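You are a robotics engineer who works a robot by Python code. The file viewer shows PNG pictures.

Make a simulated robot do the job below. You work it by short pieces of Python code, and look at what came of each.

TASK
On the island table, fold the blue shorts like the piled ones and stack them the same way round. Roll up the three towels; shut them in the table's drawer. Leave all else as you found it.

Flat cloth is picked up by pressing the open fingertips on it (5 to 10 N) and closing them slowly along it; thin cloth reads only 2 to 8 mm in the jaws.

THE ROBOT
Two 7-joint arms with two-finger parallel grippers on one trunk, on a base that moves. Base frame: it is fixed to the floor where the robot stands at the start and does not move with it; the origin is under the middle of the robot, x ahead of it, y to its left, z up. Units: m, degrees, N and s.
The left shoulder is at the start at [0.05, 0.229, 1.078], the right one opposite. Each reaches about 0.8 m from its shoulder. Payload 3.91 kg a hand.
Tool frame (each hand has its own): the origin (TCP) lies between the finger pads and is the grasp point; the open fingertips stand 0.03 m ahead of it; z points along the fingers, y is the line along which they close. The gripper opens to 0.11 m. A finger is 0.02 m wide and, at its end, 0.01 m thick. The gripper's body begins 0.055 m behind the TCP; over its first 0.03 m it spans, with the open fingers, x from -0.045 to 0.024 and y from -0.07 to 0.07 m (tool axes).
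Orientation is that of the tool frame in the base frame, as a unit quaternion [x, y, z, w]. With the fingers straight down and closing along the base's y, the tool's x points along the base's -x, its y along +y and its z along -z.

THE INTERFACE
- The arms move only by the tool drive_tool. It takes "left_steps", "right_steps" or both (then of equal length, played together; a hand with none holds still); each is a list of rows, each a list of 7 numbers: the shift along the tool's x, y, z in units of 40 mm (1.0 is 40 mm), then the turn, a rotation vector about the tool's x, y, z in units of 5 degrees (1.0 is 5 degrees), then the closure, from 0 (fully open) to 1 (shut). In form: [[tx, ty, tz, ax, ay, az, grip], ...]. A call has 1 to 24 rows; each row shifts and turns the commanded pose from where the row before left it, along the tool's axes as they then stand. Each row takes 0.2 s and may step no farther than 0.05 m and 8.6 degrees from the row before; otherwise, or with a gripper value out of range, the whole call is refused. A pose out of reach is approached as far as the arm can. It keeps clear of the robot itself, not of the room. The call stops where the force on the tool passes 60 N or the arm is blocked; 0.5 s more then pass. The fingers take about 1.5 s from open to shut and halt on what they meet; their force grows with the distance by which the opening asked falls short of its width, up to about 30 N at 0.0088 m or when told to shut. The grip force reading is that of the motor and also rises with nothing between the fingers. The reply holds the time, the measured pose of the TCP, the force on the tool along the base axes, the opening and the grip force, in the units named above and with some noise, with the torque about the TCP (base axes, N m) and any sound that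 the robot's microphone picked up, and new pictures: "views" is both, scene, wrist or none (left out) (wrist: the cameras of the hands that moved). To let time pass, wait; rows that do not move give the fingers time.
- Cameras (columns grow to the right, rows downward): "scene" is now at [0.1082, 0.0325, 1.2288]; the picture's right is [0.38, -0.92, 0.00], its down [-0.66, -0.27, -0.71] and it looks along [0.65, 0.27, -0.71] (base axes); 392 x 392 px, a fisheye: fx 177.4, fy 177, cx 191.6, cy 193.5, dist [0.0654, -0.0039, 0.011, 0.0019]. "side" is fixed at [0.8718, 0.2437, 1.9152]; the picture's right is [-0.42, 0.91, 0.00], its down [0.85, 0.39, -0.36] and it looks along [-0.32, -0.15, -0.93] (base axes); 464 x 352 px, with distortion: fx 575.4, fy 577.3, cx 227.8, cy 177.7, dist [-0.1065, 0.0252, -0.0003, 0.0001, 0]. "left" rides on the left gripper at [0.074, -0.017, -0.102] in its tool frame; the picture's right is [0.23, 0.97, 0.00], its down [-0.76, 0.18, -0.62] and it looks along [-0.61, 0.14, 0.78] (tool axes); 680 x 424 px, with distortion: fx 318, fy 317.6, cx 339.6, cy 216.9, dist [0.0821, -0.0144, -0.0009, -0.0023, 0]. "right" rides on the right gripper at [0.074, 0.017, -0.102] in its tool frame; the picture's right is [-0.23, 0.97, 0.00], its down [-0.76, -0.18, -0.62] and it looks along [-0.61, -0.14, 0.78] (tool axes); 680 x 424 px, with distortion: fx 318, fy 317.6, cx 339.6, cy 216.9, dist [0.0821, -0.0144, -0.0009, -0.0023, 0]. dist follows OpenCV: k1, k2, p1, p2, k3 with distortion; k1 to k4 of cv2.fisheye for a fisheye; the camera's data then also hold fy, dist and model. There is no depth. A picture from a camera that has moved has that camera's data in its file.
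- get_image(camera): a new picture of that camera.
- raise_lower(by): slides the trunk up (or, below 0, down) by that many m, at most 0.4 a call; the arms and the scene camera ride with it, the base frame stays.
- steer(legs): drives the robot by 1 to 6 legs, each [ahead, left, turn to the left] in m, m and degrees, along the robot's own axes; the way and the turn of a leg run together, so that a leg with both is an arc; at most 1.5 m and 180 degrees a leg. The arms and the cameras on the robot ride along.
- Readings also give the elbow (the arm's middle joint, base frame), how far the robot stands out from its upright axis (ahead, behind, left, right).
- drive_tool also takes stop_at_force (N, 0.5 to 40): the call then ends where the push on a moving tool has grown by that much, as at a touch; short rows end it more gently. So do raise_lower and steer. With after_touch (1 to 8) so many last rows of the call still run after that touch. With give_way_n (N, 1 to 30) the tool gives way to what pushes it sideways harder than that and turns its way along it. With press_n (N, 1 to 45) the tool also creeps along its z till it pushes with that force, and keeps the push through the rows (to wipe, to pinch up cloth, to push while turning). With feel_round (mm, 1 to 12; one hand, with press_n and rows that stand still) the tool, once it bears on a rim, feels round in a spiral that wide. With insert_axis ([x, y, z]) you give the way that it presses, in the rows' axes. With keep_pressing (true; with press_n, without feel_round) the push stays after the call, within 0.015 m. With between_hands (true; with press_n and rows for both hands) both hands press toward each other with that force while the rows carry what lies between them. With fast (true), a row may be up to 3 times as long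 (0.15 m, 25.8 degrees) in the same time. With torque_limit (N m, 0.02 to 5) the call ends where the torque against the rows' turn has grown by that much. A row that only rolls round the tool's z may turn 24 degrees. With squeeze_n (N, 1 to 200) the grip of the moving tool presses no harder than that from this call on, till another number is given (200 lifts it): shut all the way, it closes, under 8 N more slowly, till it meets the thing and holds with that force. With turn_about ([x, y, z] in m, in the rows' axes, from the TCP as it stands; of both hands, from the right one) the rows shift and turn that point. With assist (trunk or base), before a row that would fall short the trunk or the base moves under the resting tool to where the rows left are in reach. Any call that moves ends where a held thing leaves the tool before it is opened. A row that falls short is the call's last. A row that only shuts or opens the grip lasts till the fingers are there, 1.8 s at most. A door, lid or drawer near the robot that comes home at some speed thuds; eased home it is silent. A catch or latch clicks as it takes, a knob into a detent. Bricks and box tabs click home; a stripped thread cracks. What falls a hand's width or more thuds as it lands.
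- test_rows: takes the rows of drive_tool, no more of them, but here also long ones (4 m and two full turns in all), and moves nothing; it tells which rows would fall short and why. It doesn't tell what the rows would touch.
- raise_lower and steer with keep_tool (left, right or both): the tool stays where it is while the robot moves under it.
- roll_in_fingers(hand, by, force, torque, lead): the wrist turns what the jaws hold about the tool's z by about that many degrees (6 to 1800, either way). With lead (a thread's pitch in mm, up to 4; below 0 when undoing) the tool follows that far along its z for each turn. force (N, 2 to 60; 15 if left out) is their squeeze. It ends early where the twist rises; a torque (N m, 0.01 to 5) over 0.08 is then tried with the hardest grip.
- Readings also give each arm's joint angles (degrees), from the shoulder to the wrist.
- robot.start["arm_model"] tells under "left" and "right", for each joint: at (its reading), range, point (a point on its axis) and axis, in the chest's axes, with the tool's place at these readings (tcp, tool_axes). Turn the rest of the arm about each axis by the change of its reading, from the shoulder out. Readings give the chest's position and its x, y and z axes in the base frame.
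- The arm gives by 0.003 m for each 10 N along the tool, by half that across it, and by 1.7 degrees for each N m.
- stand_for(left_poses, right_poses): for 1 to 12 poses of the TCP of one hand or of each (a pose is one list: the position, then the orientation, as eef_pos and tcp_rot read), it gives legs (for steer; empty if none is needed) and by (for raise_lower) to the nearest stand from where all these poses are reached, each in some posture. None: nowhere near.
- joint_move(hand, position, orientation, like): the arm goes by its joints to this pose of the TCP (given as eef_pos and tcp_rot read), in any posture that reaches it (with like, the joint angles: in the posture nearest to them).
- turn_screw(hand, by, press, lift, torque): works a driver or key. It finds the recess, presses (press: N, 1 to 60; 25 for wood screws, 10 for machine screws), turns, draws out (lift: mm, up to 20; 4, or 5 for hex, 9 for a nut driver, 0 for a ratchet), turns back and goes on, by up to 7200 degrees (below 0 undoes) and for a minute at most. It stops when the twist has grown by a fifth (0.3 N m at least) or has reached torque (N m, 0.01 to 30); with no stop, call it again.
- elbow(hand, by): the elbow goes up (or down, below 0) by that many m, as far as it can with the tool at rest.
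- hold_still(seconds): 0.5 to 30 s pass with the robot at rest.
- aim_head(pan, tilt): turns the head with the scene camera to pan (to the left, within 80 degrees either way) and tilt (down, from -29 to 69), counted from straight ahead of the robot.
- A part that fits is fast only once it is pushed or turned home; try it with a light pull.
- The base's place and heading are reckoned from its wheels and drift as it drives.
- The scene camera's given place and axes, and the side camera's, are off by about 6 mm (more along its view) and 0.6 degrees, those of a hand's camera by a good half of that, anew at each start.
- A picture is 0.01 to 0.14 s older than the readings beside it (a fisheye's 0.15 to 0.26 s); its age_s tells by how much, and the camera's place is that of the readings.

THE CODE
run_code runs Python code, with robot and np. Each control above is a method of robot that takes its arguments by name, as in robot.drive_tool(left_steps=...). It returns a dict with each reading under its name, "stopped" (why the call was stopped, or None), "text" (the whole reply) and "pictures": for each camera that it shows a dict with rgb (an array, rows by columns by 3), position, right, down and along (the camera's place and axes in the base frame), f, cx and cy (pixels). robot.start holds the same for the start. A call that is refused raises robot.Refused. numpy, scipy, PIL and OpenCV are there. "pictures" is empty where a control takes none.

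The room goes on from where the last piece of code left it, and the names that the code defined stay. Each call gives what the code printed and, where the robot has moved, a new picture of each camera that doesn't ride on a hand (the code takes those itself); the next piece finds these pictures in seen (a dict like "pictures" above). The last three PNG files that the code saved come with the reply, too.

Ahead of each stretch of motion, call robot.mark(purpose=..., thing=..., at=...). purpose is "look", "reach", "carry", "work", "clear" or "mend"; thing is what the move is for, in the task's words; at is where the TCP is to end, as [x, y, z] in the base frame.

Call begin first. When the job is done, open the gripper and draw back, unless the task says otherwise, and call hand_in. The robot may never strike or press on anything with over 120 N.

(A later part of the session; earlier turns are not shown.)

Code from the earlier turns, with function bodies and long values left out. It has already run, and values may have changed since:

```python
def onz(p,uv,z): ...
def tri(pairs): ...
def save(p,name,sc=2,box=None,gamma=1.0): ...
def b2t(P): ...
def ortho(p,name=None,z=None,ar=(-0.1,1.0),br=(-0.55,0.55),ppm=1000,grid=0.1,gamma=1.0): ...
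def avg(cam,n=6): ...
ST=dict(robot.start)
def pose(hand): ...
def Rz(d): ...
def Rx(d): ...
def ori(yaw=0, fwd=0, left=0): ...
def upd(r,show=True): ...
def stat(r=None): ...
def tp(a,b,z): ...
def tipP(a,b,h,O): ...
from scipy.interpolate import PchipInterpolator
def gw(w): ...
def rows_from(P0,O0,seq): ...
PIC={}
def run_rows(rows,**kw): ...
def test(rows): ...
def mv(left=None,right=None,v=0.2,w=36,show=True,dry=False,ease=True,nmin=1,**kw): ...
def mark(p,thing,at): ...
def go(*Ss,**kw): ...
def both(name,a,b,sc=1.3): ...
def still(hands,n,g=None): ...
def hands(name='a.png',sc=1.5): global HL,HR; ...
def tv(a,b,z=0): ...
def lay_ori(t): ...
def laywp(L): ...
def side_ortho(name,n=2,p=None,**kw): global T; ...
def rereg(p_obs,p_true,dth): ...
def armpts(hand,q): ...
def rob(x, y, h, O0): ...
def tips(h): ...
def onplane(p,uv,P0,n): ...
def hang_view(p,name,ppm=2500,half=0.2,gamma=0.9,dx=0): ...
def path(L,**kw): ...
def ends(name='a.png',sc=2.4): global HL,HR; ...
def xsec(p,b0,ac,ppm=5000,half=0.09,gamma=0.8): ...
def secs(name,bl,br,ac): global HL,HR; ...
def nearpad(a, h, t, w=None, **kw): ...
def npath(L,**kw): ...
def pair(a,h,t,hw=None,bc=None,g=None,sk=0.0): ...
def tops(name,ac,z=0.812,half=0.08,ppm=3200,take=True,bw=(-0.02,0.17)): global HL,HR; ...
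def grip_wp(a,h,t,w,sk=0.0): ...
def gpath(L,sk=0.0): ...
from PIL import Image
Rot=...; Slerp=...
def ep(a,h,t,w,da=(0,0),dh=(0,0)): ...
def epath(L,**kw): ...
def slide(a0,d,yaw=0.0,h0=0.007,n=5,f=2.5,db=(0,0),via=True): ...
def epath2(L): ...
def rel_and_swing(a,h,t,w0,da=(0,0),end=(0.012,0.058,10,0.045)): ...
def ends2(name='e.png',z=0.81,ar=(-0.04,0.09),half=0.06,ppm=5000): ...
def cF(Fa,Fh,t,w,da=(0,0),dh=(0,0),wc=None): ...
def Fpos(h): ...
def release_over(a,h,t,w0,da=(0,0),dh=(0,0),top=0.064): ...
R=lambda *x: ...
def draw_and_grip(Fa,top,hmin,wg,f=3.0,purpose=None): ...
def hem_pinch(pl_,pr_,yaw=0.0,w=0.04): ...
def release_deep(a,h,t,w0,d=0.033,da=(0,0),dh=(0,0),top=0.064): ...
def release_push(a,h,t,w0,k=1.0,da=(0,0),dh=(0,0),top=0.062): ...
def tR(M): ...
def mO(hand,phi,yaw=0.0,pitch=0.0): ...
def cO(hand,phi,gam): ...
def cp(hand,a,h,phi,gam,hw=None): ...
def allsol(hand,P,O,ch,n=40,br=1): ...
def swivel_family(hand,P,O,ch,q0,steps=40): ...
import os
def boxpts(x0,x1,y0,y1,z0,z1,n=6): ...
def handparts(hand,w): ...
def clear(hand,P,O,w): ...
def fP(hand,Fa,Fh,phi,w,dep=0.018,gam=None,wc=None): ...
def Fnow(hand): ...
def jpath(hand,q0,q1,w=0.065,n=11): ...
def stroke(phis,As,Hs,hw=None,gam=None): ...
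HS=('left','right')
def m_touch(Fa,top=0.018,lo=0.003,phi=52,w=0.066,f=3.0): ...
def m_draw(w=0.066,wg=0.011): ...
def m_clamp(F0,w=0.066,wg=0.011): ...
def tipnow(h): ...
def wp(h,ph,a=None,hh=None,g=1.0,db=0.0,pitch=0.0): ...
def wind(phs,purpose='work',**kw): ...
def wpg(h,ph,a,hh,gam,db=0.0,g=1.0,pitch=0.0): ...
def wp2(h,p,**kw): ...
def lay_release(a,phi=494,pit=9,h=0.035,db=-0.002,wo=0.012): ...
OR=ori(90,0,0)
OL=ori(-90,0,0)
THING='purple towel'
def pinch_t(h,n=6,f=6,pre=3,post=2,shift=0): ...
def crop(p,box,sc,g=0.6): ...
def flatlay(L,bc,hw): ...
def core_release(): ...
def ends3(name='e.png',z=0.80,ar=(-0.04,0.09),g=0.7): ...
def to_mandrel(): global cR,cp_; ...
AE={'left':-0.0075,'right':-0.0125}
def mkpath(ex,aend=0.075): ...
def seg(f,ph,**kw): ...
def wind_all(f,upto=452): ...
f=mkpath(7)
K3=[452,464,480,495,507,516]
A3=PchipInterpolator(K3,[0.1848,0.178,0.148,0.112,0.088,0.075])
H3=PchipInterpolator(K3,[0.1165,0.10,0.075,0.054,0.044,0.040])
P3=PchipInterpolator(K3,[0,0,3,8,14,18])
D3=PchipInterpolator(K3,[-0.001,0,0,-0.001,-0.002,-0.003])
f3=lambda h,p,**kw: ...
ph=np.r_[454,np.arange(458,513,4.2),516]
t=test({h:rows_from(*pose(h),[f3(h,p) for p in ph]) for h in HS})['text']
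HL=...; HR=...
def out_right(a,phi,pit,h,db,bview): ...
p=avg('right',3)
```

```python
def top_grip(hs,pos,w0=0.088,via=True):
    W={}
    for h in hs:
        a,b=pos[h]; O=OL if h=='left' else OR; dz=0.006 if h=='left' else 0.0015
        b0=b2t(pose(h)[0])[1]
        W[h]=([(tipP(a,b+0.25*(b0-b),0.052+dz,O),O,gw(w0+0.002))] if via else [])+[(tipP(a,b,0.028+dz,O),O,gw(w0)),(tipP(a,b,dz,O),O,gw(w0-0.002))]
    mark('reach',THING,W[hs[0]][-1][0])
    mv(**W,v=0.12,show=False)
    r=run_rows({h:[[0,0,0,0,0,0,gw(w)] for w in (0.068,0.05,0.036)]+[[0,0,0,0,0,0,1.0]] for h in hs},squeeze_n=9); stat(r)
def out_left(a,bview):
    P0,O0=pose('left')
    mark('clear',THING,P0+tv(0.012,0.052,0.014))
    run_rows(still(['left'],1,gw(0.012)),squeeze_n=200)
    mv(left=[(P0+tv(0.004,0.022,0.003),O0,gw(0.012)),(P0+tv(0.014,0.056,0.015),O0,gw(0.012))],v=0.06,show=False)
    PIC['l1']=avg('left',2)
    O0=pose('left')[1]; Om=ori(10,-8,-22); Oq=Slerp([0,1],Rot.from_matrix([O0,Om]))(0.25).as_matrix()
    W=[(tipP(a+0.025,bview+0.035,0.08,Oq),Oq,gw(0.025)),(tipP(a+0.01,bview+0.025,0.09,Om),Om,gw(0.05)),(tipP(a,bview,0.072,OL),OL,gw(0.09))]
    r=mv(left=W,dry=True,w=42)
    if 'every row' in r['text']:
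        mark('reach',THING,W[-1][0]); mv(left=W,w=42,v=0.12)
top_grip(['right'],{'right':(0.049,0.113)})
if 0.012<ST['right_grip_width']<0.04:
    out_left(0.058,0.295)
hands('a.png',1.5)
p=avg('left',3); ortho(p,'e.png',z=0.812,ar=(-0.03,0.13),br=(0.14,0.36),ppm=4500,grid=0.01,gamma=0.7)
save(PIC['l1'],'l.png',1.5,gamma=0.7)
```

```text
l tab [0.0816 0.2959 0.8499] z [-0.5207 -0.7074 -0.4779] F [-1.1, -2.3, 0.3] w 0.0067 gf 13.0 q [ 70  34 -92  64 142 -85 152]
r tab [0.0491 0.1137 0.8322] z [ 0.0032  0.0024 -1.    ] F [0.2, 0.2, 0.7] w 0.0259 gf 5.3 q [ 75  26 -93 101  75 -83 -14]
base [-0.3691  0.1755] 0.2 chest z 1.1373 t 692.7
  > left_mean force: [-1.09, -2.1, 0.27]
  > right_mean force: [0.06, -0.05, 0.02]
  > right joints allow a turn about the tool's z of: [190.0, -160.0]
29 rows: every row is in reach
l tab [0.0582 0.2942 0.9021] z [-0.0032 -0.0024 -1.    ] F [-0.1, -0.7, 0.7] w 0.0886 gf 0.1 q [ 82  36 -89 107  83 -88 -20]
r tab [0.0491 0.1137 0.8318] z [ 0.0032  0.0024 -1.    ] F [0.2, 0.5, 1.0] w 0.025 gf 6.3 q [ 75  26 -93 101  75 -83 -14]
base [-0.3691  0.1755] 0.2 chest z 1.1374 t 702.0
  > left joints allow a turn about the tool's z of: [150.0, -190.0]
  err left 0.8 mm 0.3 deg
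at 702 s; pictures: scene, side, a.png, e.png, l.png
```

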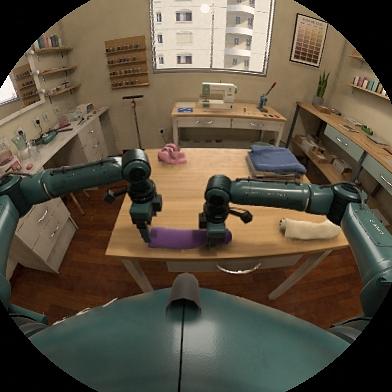

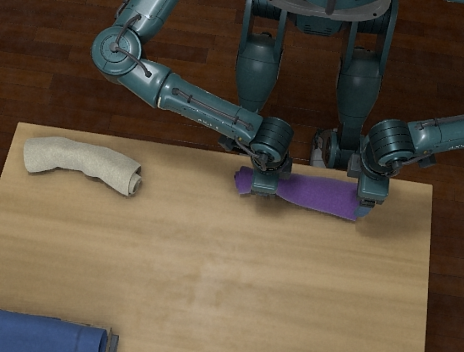

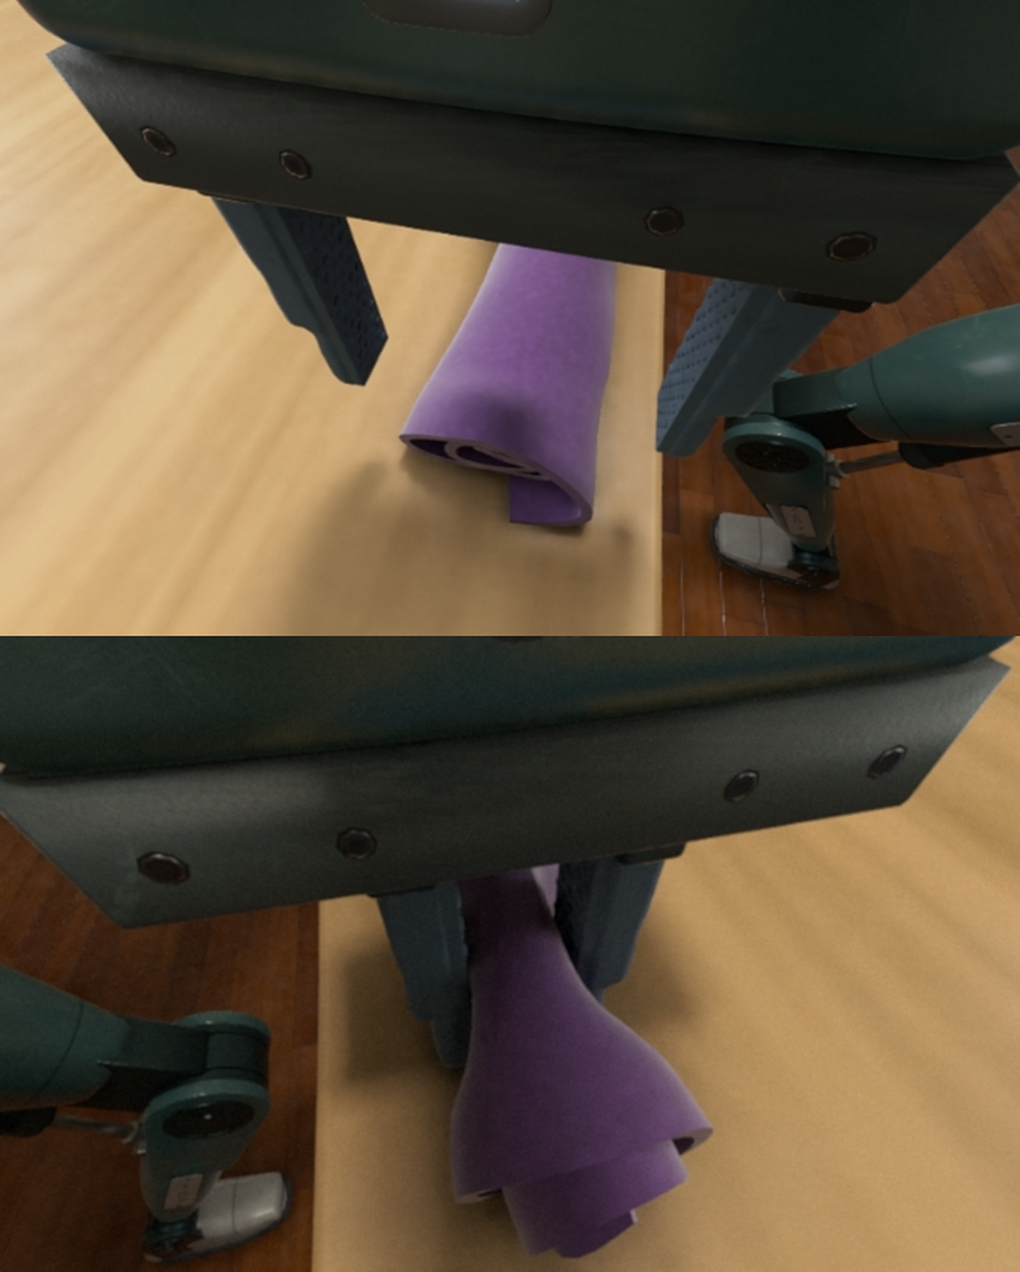

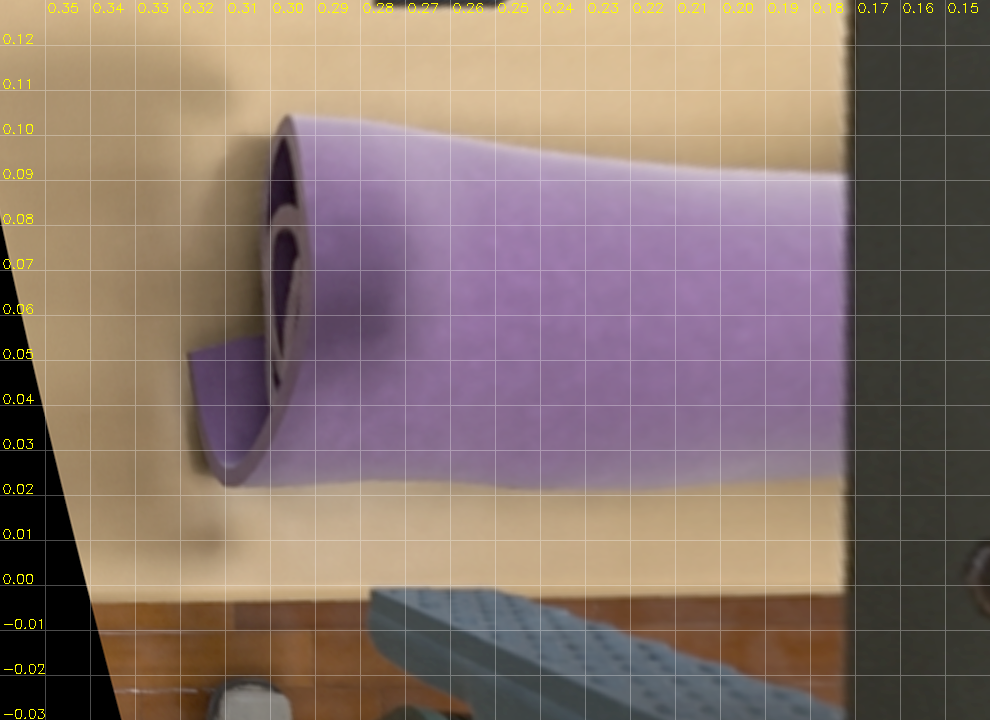

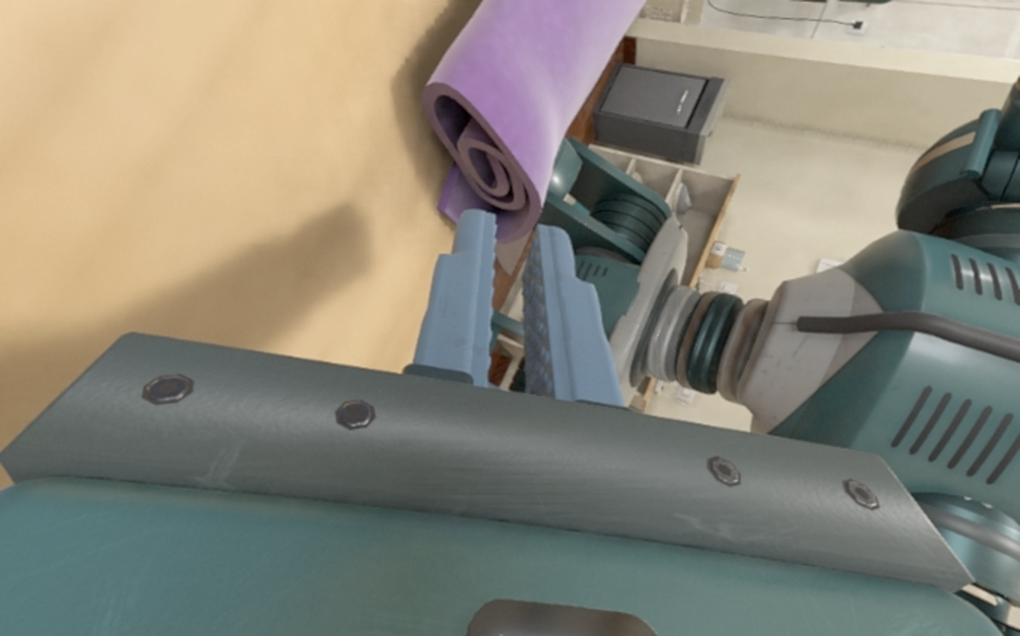

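```python
top_grip(['left'],{'left':(0.060,0.253)},w0=0.094)
if 0.012<ST['left_grip_width']<0.04:
    W=dict(left=[(tipP(0.066,0.254,0.035,OL),OL,1.0),(tipP(0.185,0.255,0.085,OL),OL,1.0)],right=[(tipP(0.058,0.112,0.031,OR),OR,1.0),(tipP(0.18,0.111,0.081,OR),OR,1.0)])
    r=mv(**W,dry=True)
    if 'every row' in r['text']:
        mark('carry',THING,tipP(0.185,-0.20,0.005,OL))
        mv(**W,v=0.14,show=False)
        hands('d.png',1.2)
        save(avg('scene',2),'sc.png',5,box=(100,110,300,260),gamma=0.7)
        go((-0.325,-0.282,0))
        hands('a.png',1.2)
```

```text
l tab [0.0595 0.2532 0.8363] z [-0.0032 -0.0024 -1.    ] F [0.9, -2.9, 2.2] w 0.0307 gf 5.6 q [ 77  28 -94 100  77 -82 -17]
r tab [0.0491 0.1137 0.8319] z [ 0.0037  0.0052 -1.    ] F [0.2, 1.0, 1.0] w 0.025 gf 6.0 q [ 75  26 -93 101  75 -83 -14]
base [-0.3692  0.1754] 0.2 chest z 1.1369 t 708.4
  > left_mean force: [0.22, -0.83, 0.99]
  > right_mean force: [0.21, 0.53, 1.09]
  > left joints allow a turn about the tool's z of: [150.0, -200.0]
6 rows: every row is in reach
legs [[ 0.043 -0.457 -0.2  ]]
l tab [ 0.2347 -0.2149  0.9152] z [ 0.0004  0.0028 -1.    ] F [0.9, -3.3, 0.2] w 0.0262 gf 5.8 q [ 85  17 -88  68  85 -89 -39]
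r tab [ 0.2284 -0.3579  0.9107] z [-0.0044 -0.0007 -1.    ] F [-0.9, 2.7, -0.8] w 0.0182 gf 6.2 q [ 84  16 -87  69  84 -89 -37]
base [-0.325  -0.2879] -0.1 chest z 1.1365 t 715.1
at 715 s; pictures: scene, side, d.png, sc.png, a.png
```

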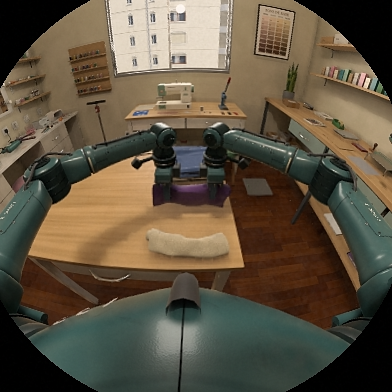

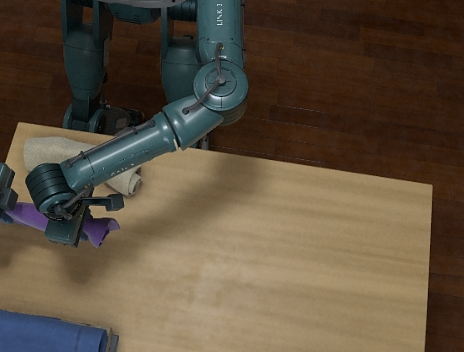

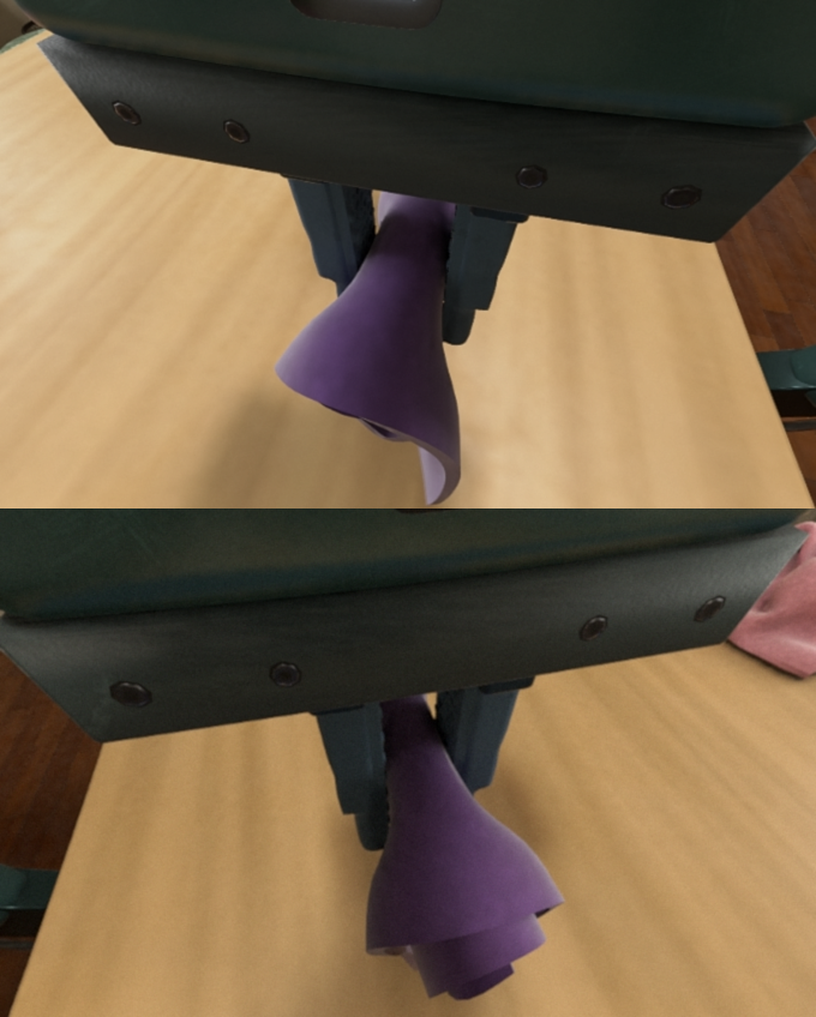

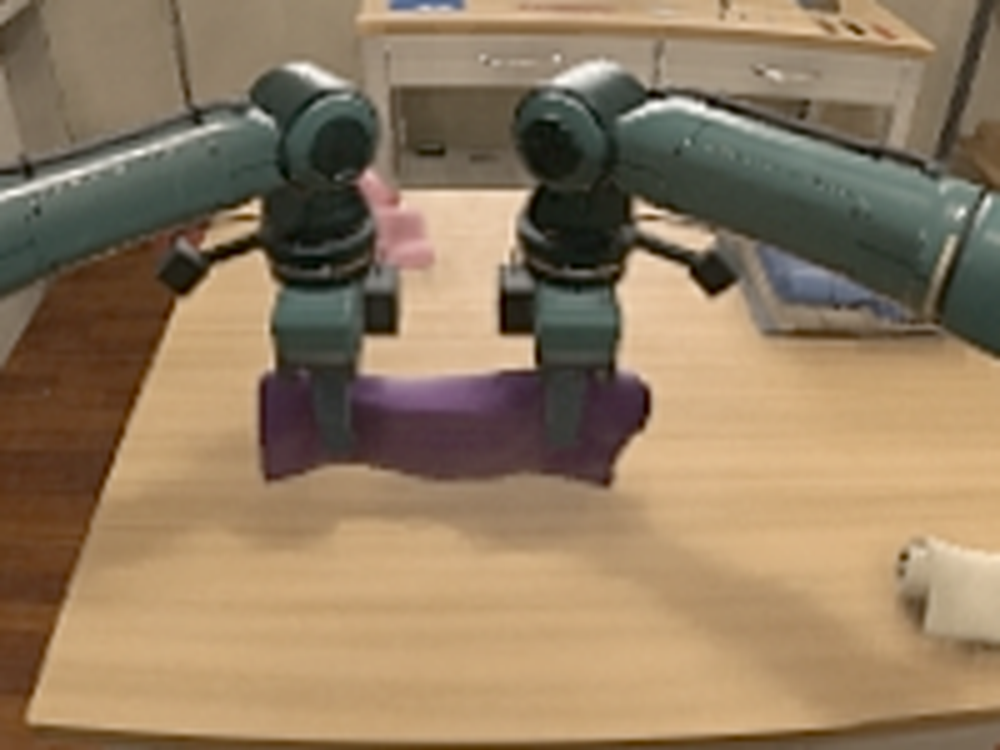

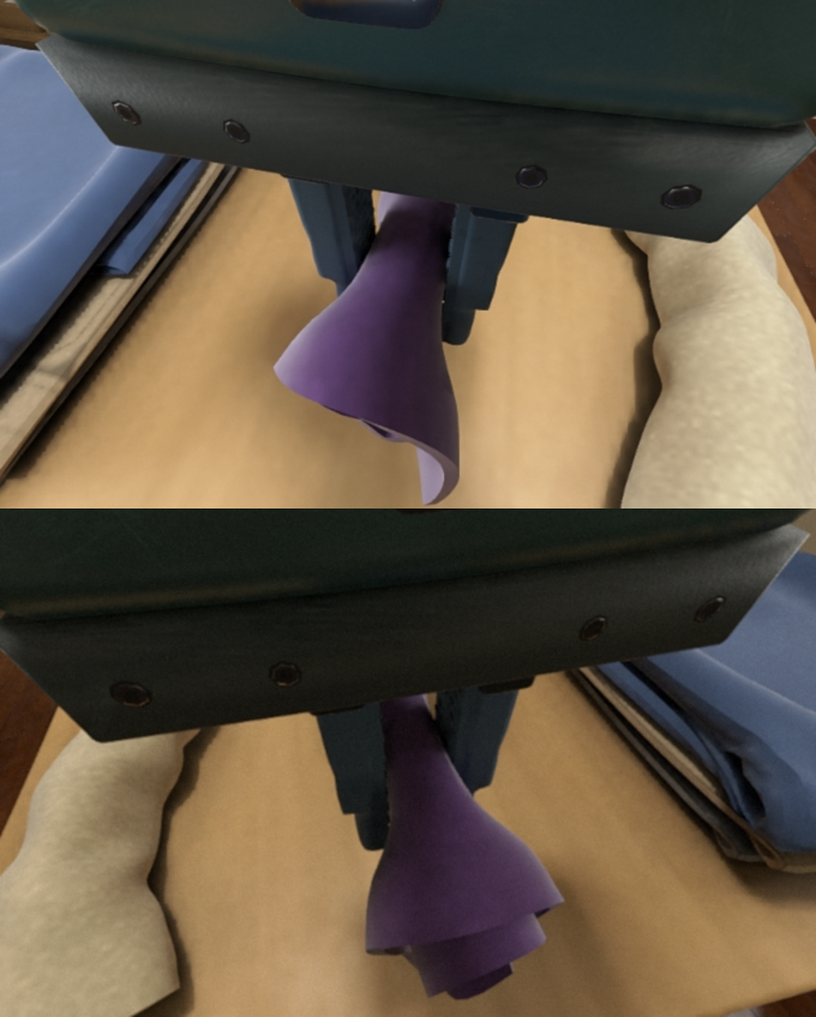

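```python
bl,br_=b2t(pose('left')[0])[1]-0.002,b2t(pose('right')[0])[1]+0.002
def two(L,bl,br_,da=0.005):
    return dict(left=[(tipP(a+da,bl,h+0.0045,OL),OL,g) for a,h,g in L],right=[(tipP(a,br_,h,OR),OR,g) for a,h,g in L])
mv(**two([(0.232,0.048,1.0),(0.217,0.026,1.0),(0.192,0.009,1.0),(0.183,0.003,1.0)],bl,br_),v=0.08,show=False)
mark('clear',THING,tipP(0.2,bl,0.11,OL))
run_rows({h:[[0,0,0,0,0,0,gw(w)] for w in (0.042,0.06,0.08)] for h in HS},squeeze_n=200)
W=two([(0.183,0.04,gw(0.084))],bl,br_)
W['left'].append((tipP(0.19,-0.17,0.085,OL),OL,gw(0.06)));W['right'].append((tipP(0.185,-0.40,0.085,OR),OR,gw(0.06)))
mv(**W,v=0.15)
hands('a.png',1.5)
save(avg('scene',2),'sc.png',6,box=(120,150,270,280),gamma=0.8)
```

```text
l tab [ 0.1898 -0.1693  0.9154] z [-0.0016 -0.0012 -1.    ] F [0.1, -0.8, 0.3] w 0.0602 gf 0.1 q [ 84  29 -87  86  85 -90 -33]
r tab [ 0.1845 -0.3999  0.9145] z [ 0.0088  0.0015 -1.    ] F [0.1, 0.2, -0.7] w 0.0595 gf 0.0 q [ 83  28 -86  87  83 -90 -31]
base [-0.325  -0.2876] -0.1 chest z 1.1372 t 725.1
  > left joints allow a turn about the tool's z of: [140.0, -200.0]
  > right joints allow a turn about the tool's z of: [200.0, -140.0]
  err left 0.9 mm 0.1 deg
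  err right 0.7 mm 0.6 deg
at 725 s; pictures: scene, side, a.png, sc.png
```

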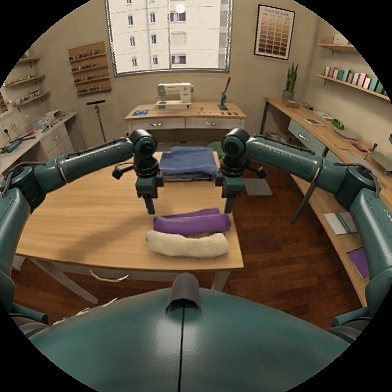

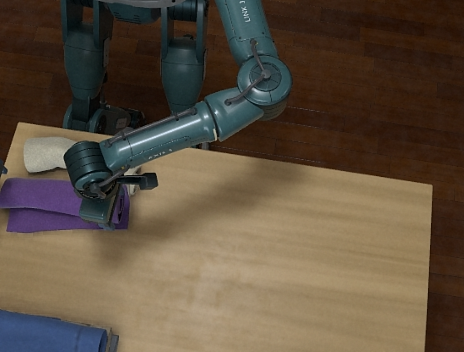

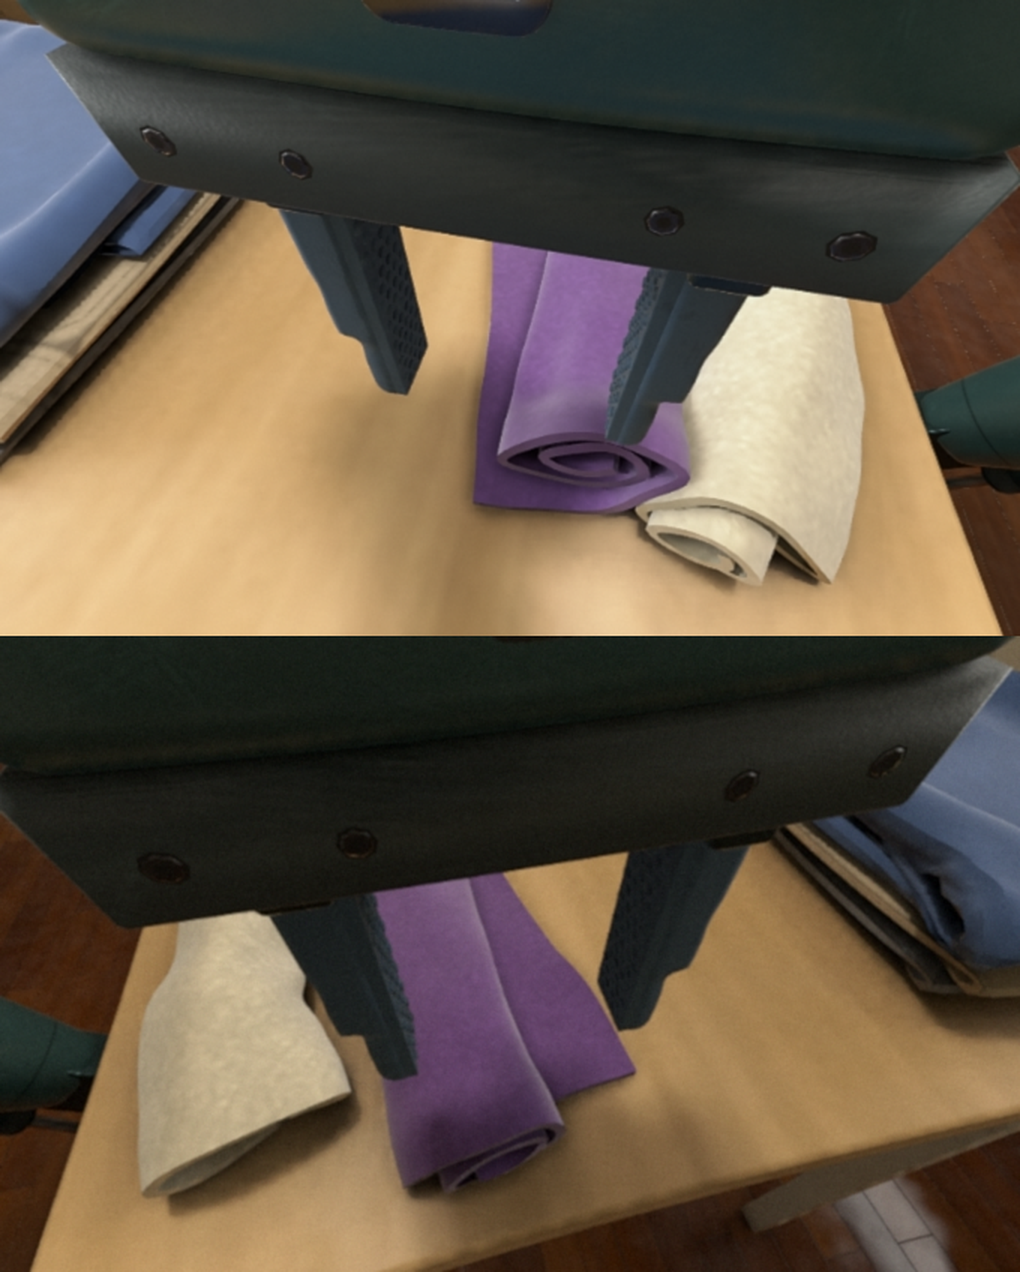

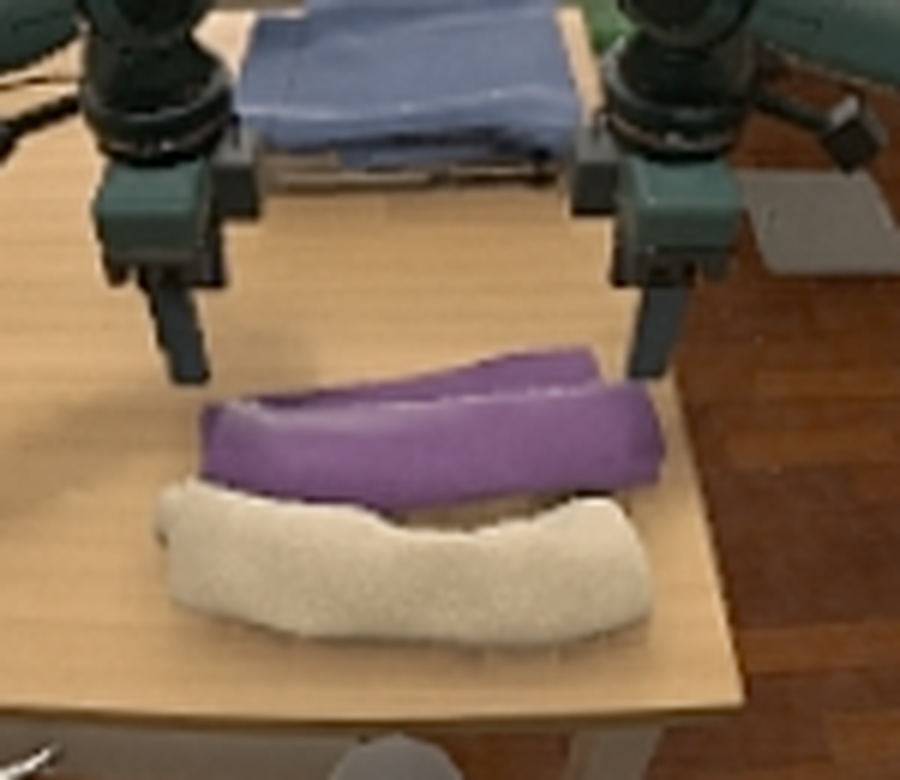

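```python
THING='pink towel'
mark('reach',THING,tp(0.5,0.32,0.9))
go((-0.207,0.168,0))
OL1=Rz(-4)@ori(-180,50,0); OR1=Rz(16)@ori(180,50,0)
W=dict(left=[(tipP(0.50,0.34,0.185,OL1),OL1,gw(0.035))],right=[(tipP(0.485,0.15,0.185,OR1),OR1,gw(0.035))])
r=mv(**W,dry=True,w=42)
if 'every row' in r['text']:
    mv(**W,w=42,show=False)
    PL0=avg('left',4);PR0=avg('right',4)
    r=robot.raise_lower(by=-0.07);upd(r)
    HL=avg('left',4);HR=avg('right',4)
    Image.fromarray(np.vstack([HL['rgb'][:300],HR['rgb'][:300]])).resize((1360,1200),Image.LANCZOS).save('a.png')
    Image.fromarray(np.vstack([PL0['rgb'][:300],PR0['rgb'][:300]])).resize((1360,1200),Image.LANCZOS).save('b.png')
    ortho(HL,'e.png',z=0.81,ar=(0.46,0.72),br=(0.14,0.44),ppm=4000,grid=0.02,gamma=1.2)
```

```text
legs [[0.118 0.456 0.1  ]]
l tab [0.3059 0.3023 0.9152] z [-0.0028  0.0004 -1.    ] F [0.2, -0.8, 0.7] w 0.0602 gf 0.1 q [ 84  29 -87  86  85 -90 -33]
r tab [0.3039 0.0719 0.9149] z [ 0.0088  0.0016 -1.    ] F [0.1, -0.1, -0.4] w 0.0595 gf 0.1 q [ 83  28 -86  87  83 -90 -31]
base [-0.2029  0.1769] 0.6 chest z 1.1371 t 729.6
15 rows: every row is in reach
l tab [0.4766 0.3423 0.9354] z [ 0.7687 -0.0561 -0.6372] F [1.1, -0.6, 0.9] w 0.0349 gf 0.1 q [  95   33 -100   82   52  -51 -118]
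r tab [0.4632 0.1439 0.9347] z [ 0.738   0.2062 -0.6426] F [-2.1, 2.2, -1.0] w 0.0355 gf 0.1 q [  95   20 -100   78   54  -50 -120]
base [-0.2029  0.1771] 0.6 chest z 1.0685 t 734.5
at 734 s; pictures: scene, side, a.png, b.png, e.png
```

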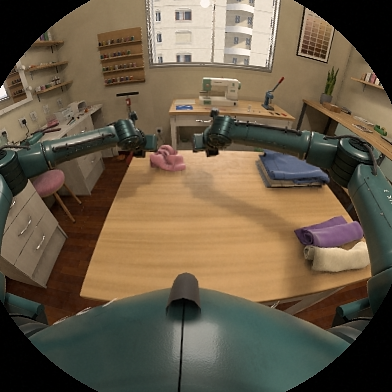

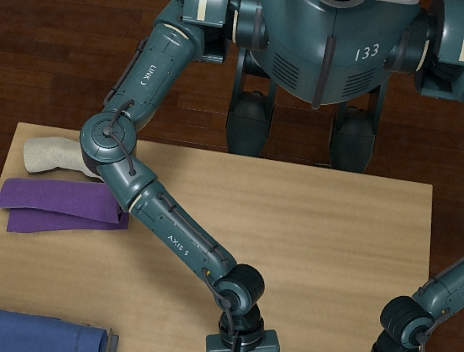

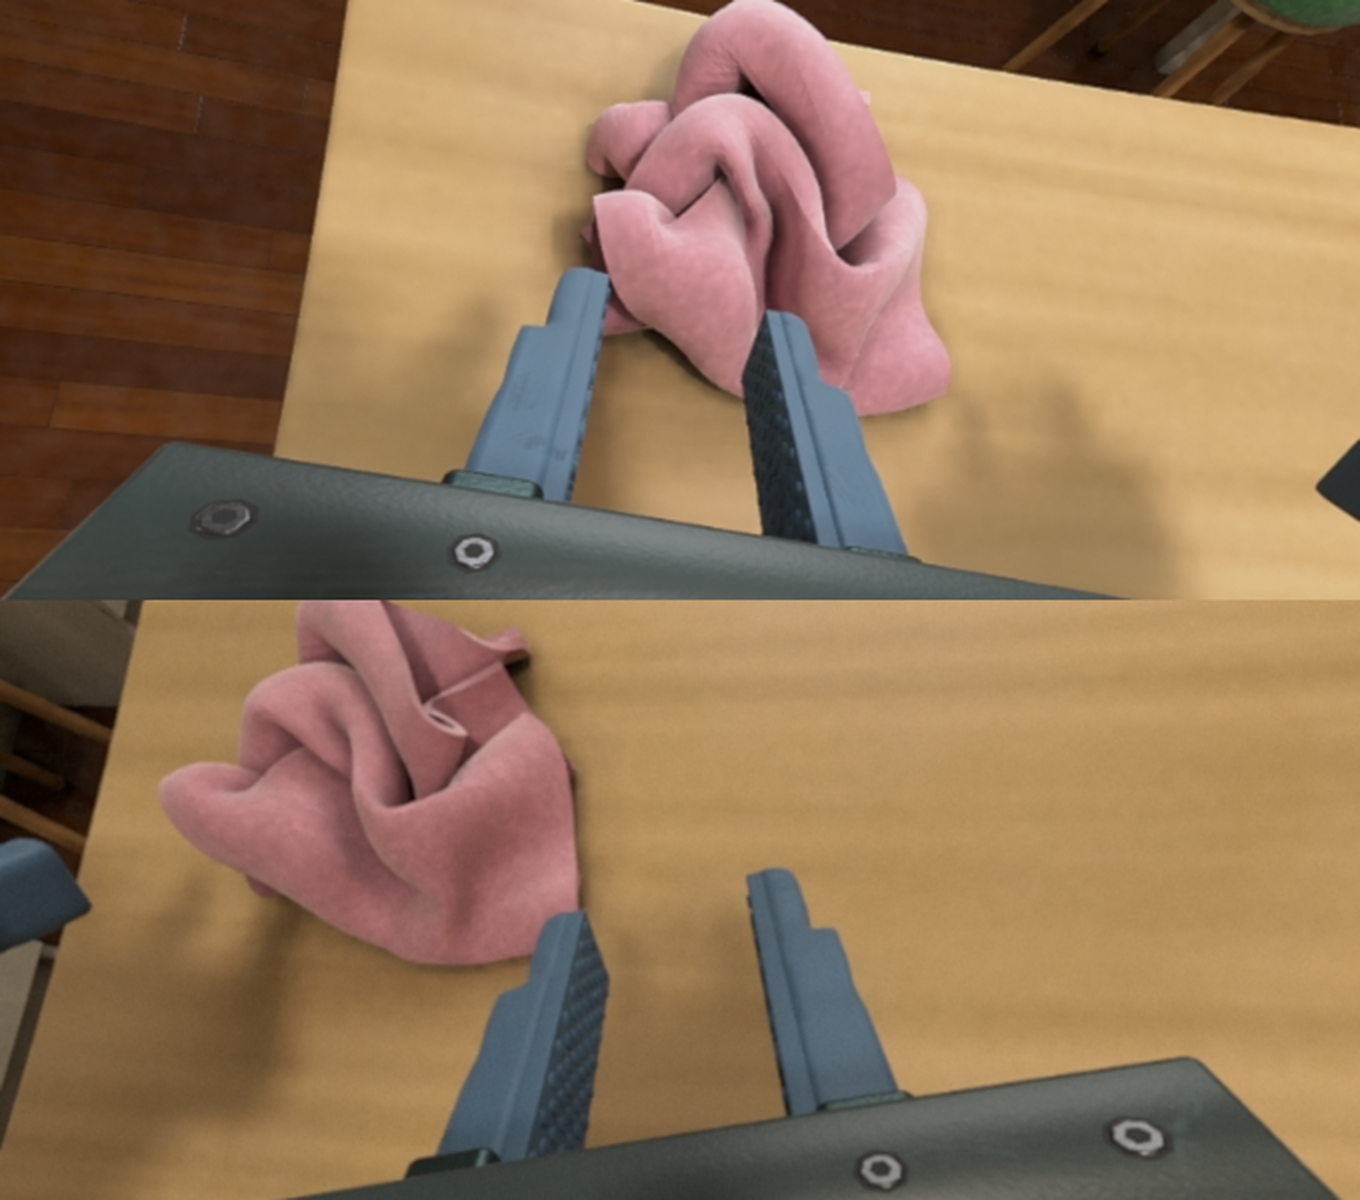

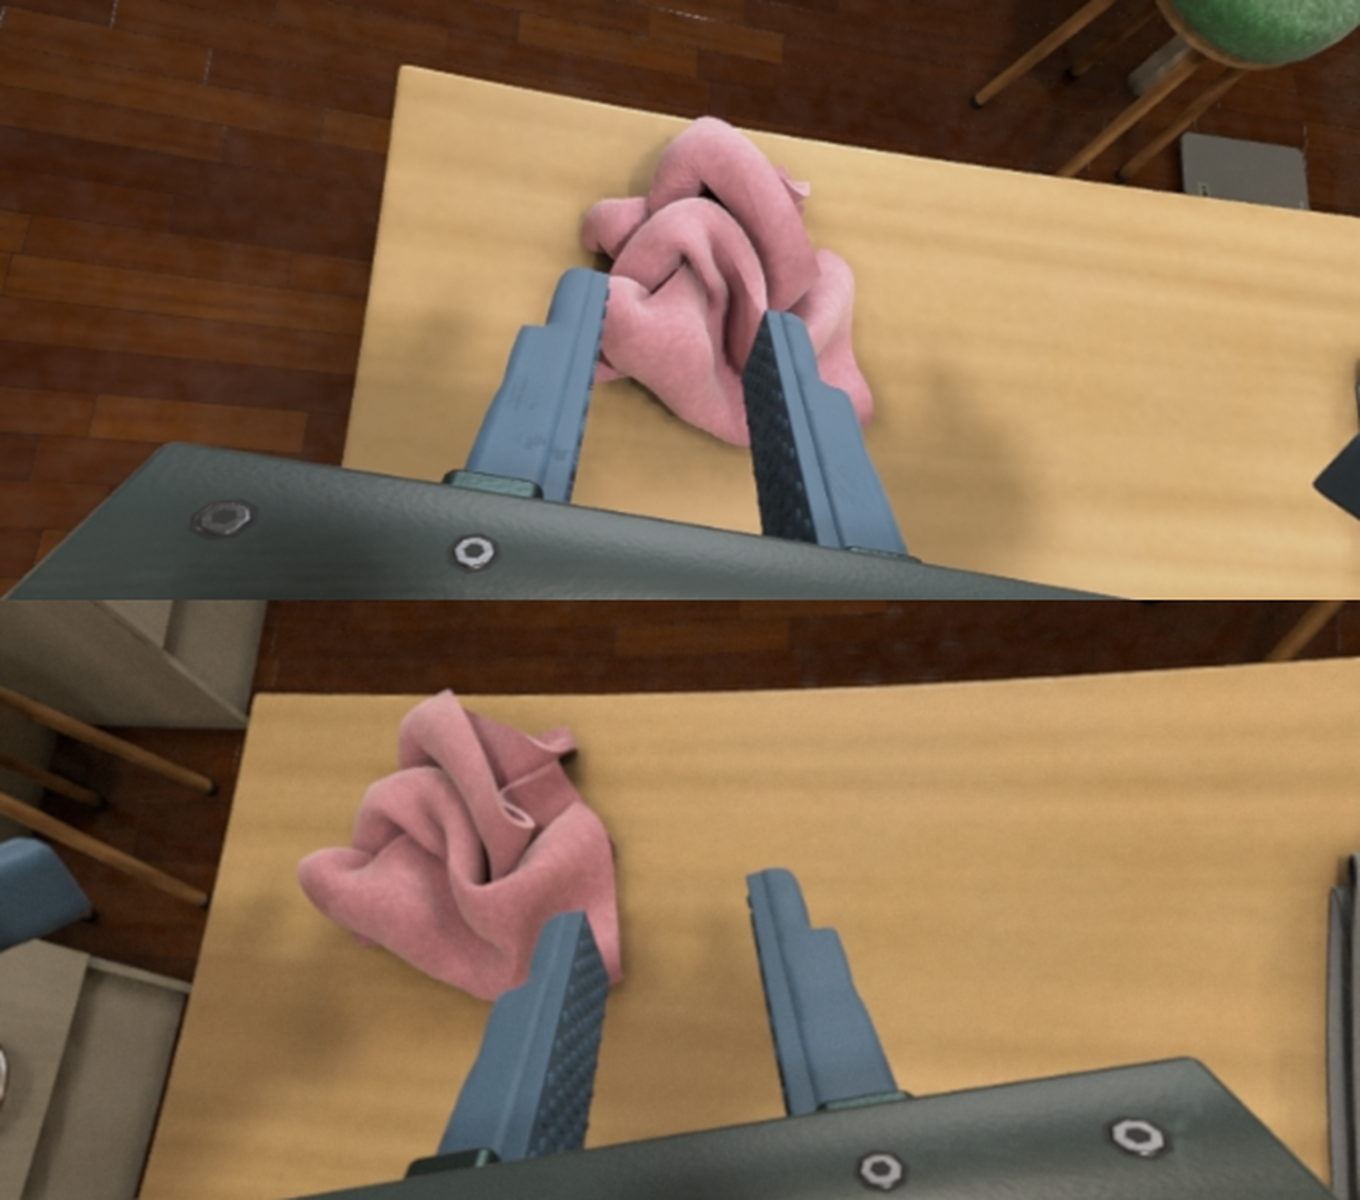

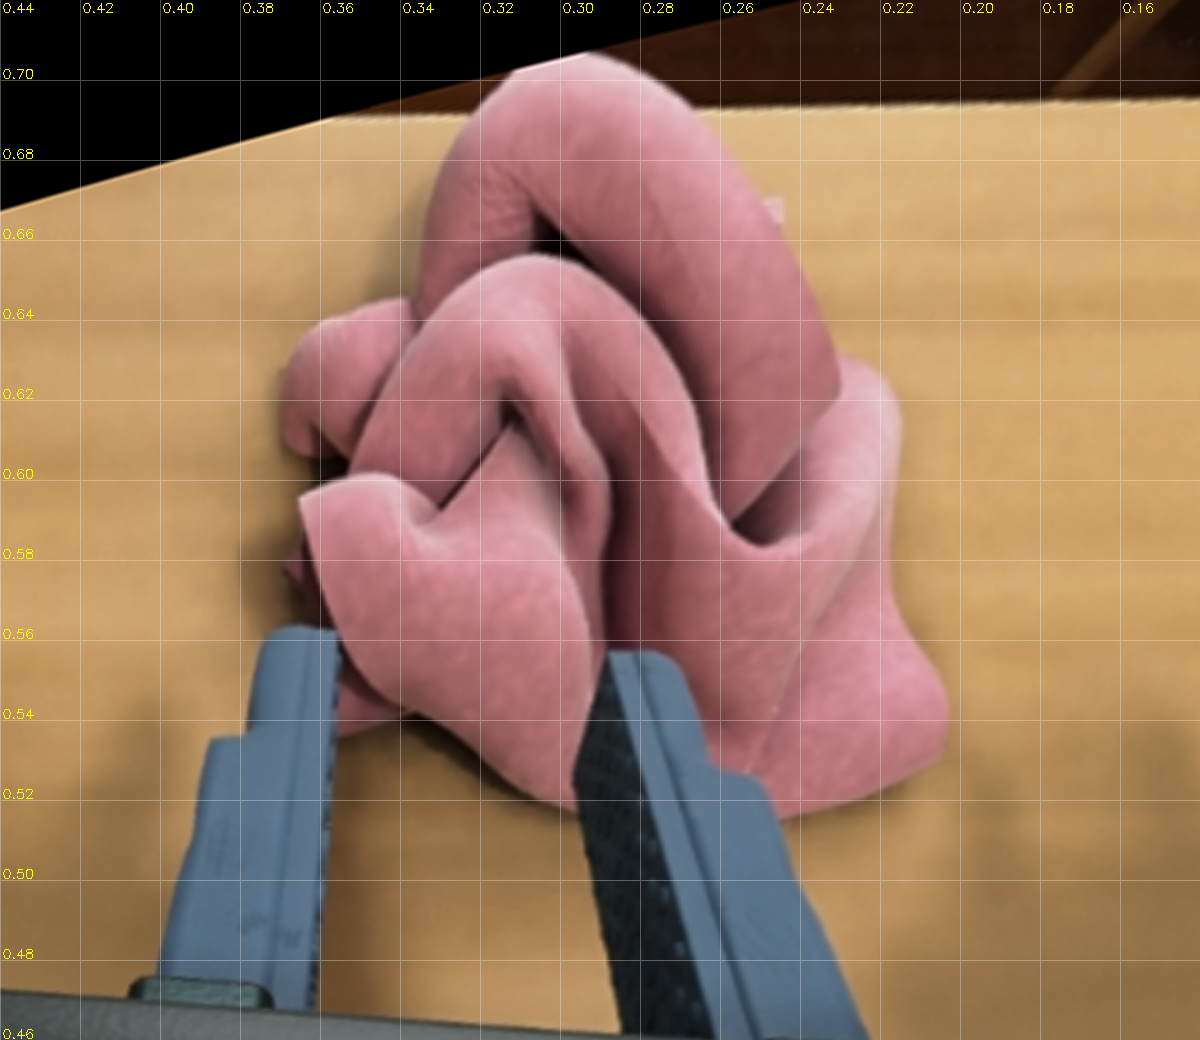

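```python
HL=avg('left',8);HR=avg('right',8)
P,e=tri([(HL,(298,98.5)),(HR,(84,90))]);print('horn',b2t(P),e)
P,e=tri([(HL,(472,190)),(PR0,(310,188))]);print('tip',b2t(P),e)
print(b2t(onz(PR0,(311,190),0.805)),b2t(onz(HL,(304,167),0.803)),b2t(onz(HR,(126,146),0.803)))
Image.fromarray(np.vstack([np.hstack([crop(HL,(250,60,390,200),5,0.9),crop(HR,(60,50,200,190),5,0.9)]),np.hstack([crop(PR0,(210,70,350,210),5,0.9),crop(HR,(180,0,320,140),5,0.9)])])).save('z.png')
```

```text
horn [0.554  0.3634 0.8666] [np.float64(0.006154106684854695), np.float64(0.006154106684854781)]
tip [0.5231 0.2148 0.8239] [np.float64(0.007329213336143995), np.float64(0.007329213336143914)]
[[0.5183 0.2178 0.805 ]] [[0.5391 0.3532 0.803 ]] [[0.5292 0.3811 0.803 ]]
at 734 s; pictures: z.png
```

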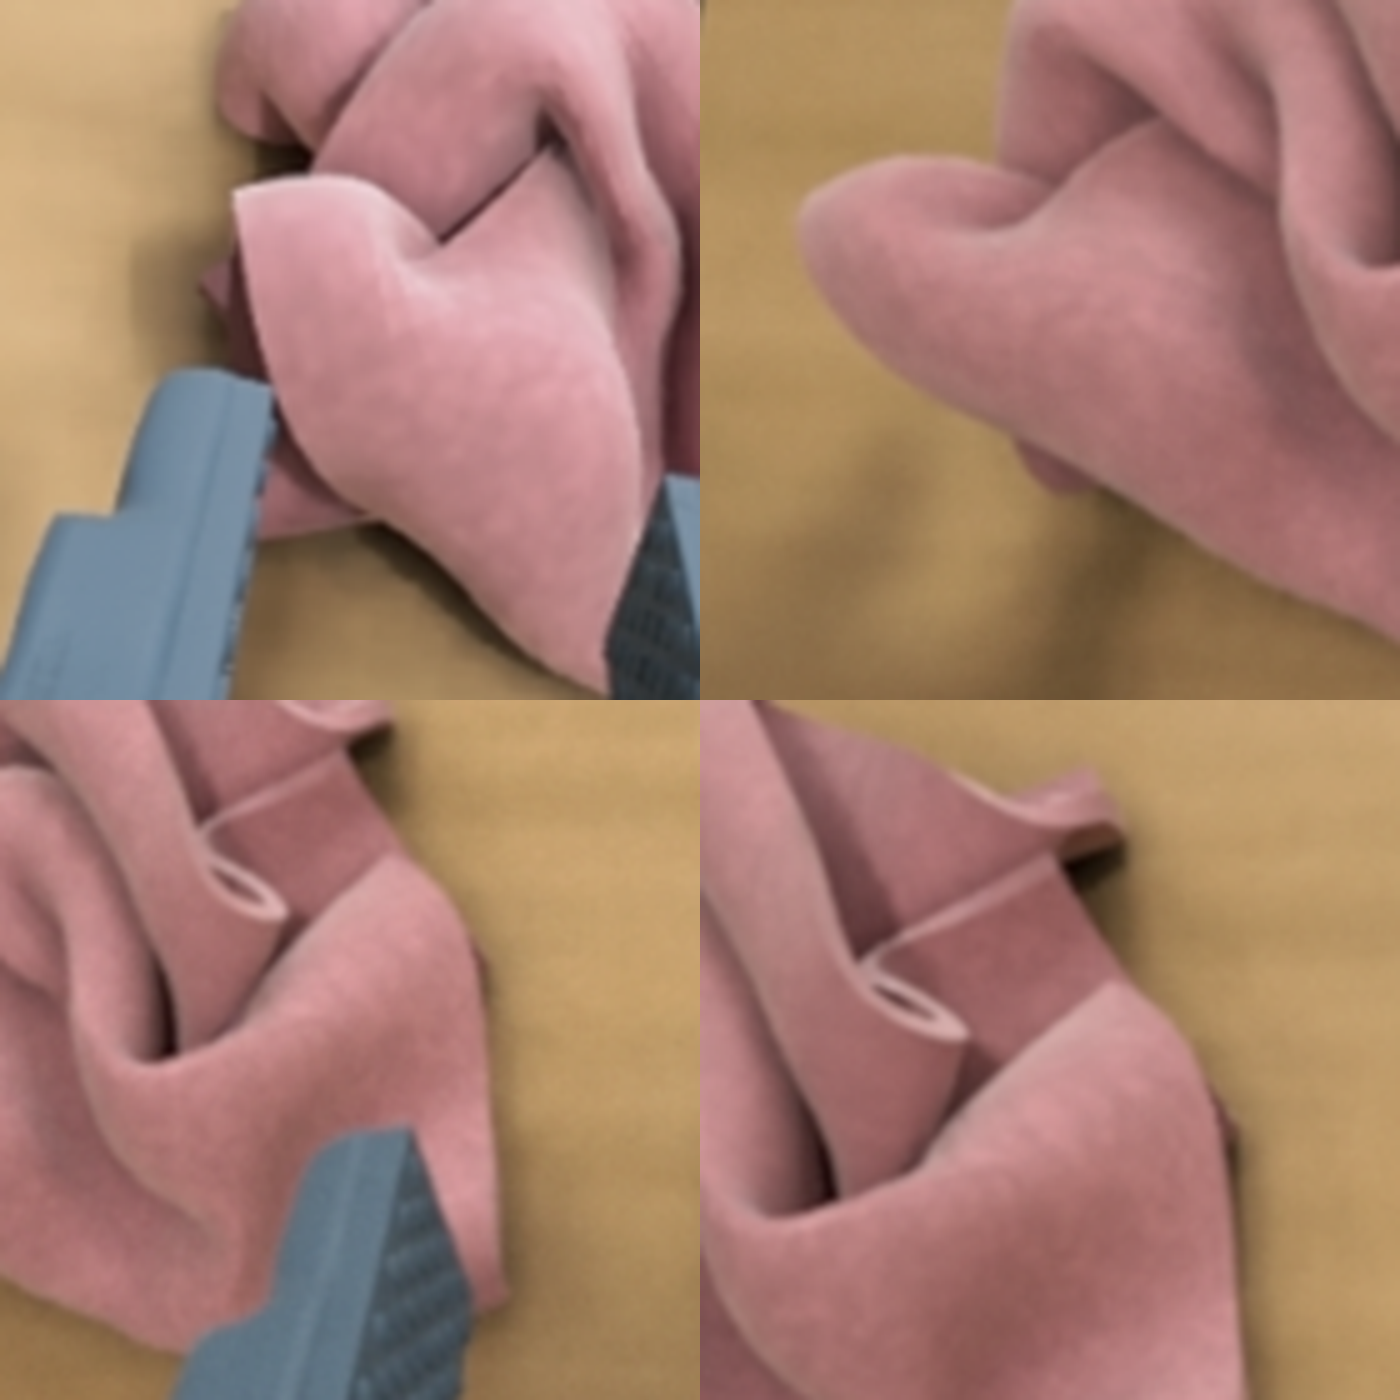

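```python
OL1=Rz(-8)@ori(-180,52,0); OR1=Rz(16)@ori(180,45,0)
W=dict(left=[(tipP(0.508,0.372,0.048,OL1),OL1,gw(0.03))],right=[(tipP(0.495,0.195,0.055,OR1),OR1,gw(0.032))])
r=mv(**W,dry=True)
if 'every row' in r['text']:
    mv(**W,v=0.1)
    HL=avg('left',6);HR=avg('right',6)
    Image.fromarray(np.vstack([HL['rgb'][:300],HR['rgb'][:300]])).resize((1360,1200),Image.LANCZOS).save('a.png')
    A=ortho(HL,'_l.png',z=0.803,ar=(0.49,0.63),br=(0.28,0.42),ppm=5000,grid=0.01,gamma=0.9)
    B=ortho(HR,'_r.png',z=0.805,ar=(0.49,0.63),br=(0.16,0.30),ppm=5000,grid=0.01,gamma=0.9)
    A,B=[np.array(Image.open(n).convert('RGB')) for n in ('_l.png','_r.png')];os.remove('_l.png');os.remove('_r.png')
    n=min(len(A),len(B));Image.fromarray(np.hstack([A[:n],B[:n]])).save('e.png')
```

```text
3 rows: every row is in reach
l tab [0.484  0.3749 0.8654] z [ 0.7797 -0.1142 -0.6156] F [1.0, -0.9, 0.9] w 0.0288 gf 0.1 q [  88   36 -102   78   46  -38 -120]
r tab [0.4739 0.1896 0.8758] z [ 0.6807  0.1951 -0.7061] F [-2.0, 2.2, -0.8] w 0.0326 gf 0.1 q [  89    9 -101   64   57  -49 -124]
base [-0.2029  0.1771] 0.6 chest z 1.0685 t 735.9
  > left joints allow a turn about the tool's z of: [90.0, -360.0]
  > right joints allow a turn about the tool's z of: [350.0, -50.0]
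  err left 1.3 mm 0.4 deg
  err right 0.9 mm 0.1 deg
at 736 s; pictures: scene, side, a.png, e.png
```

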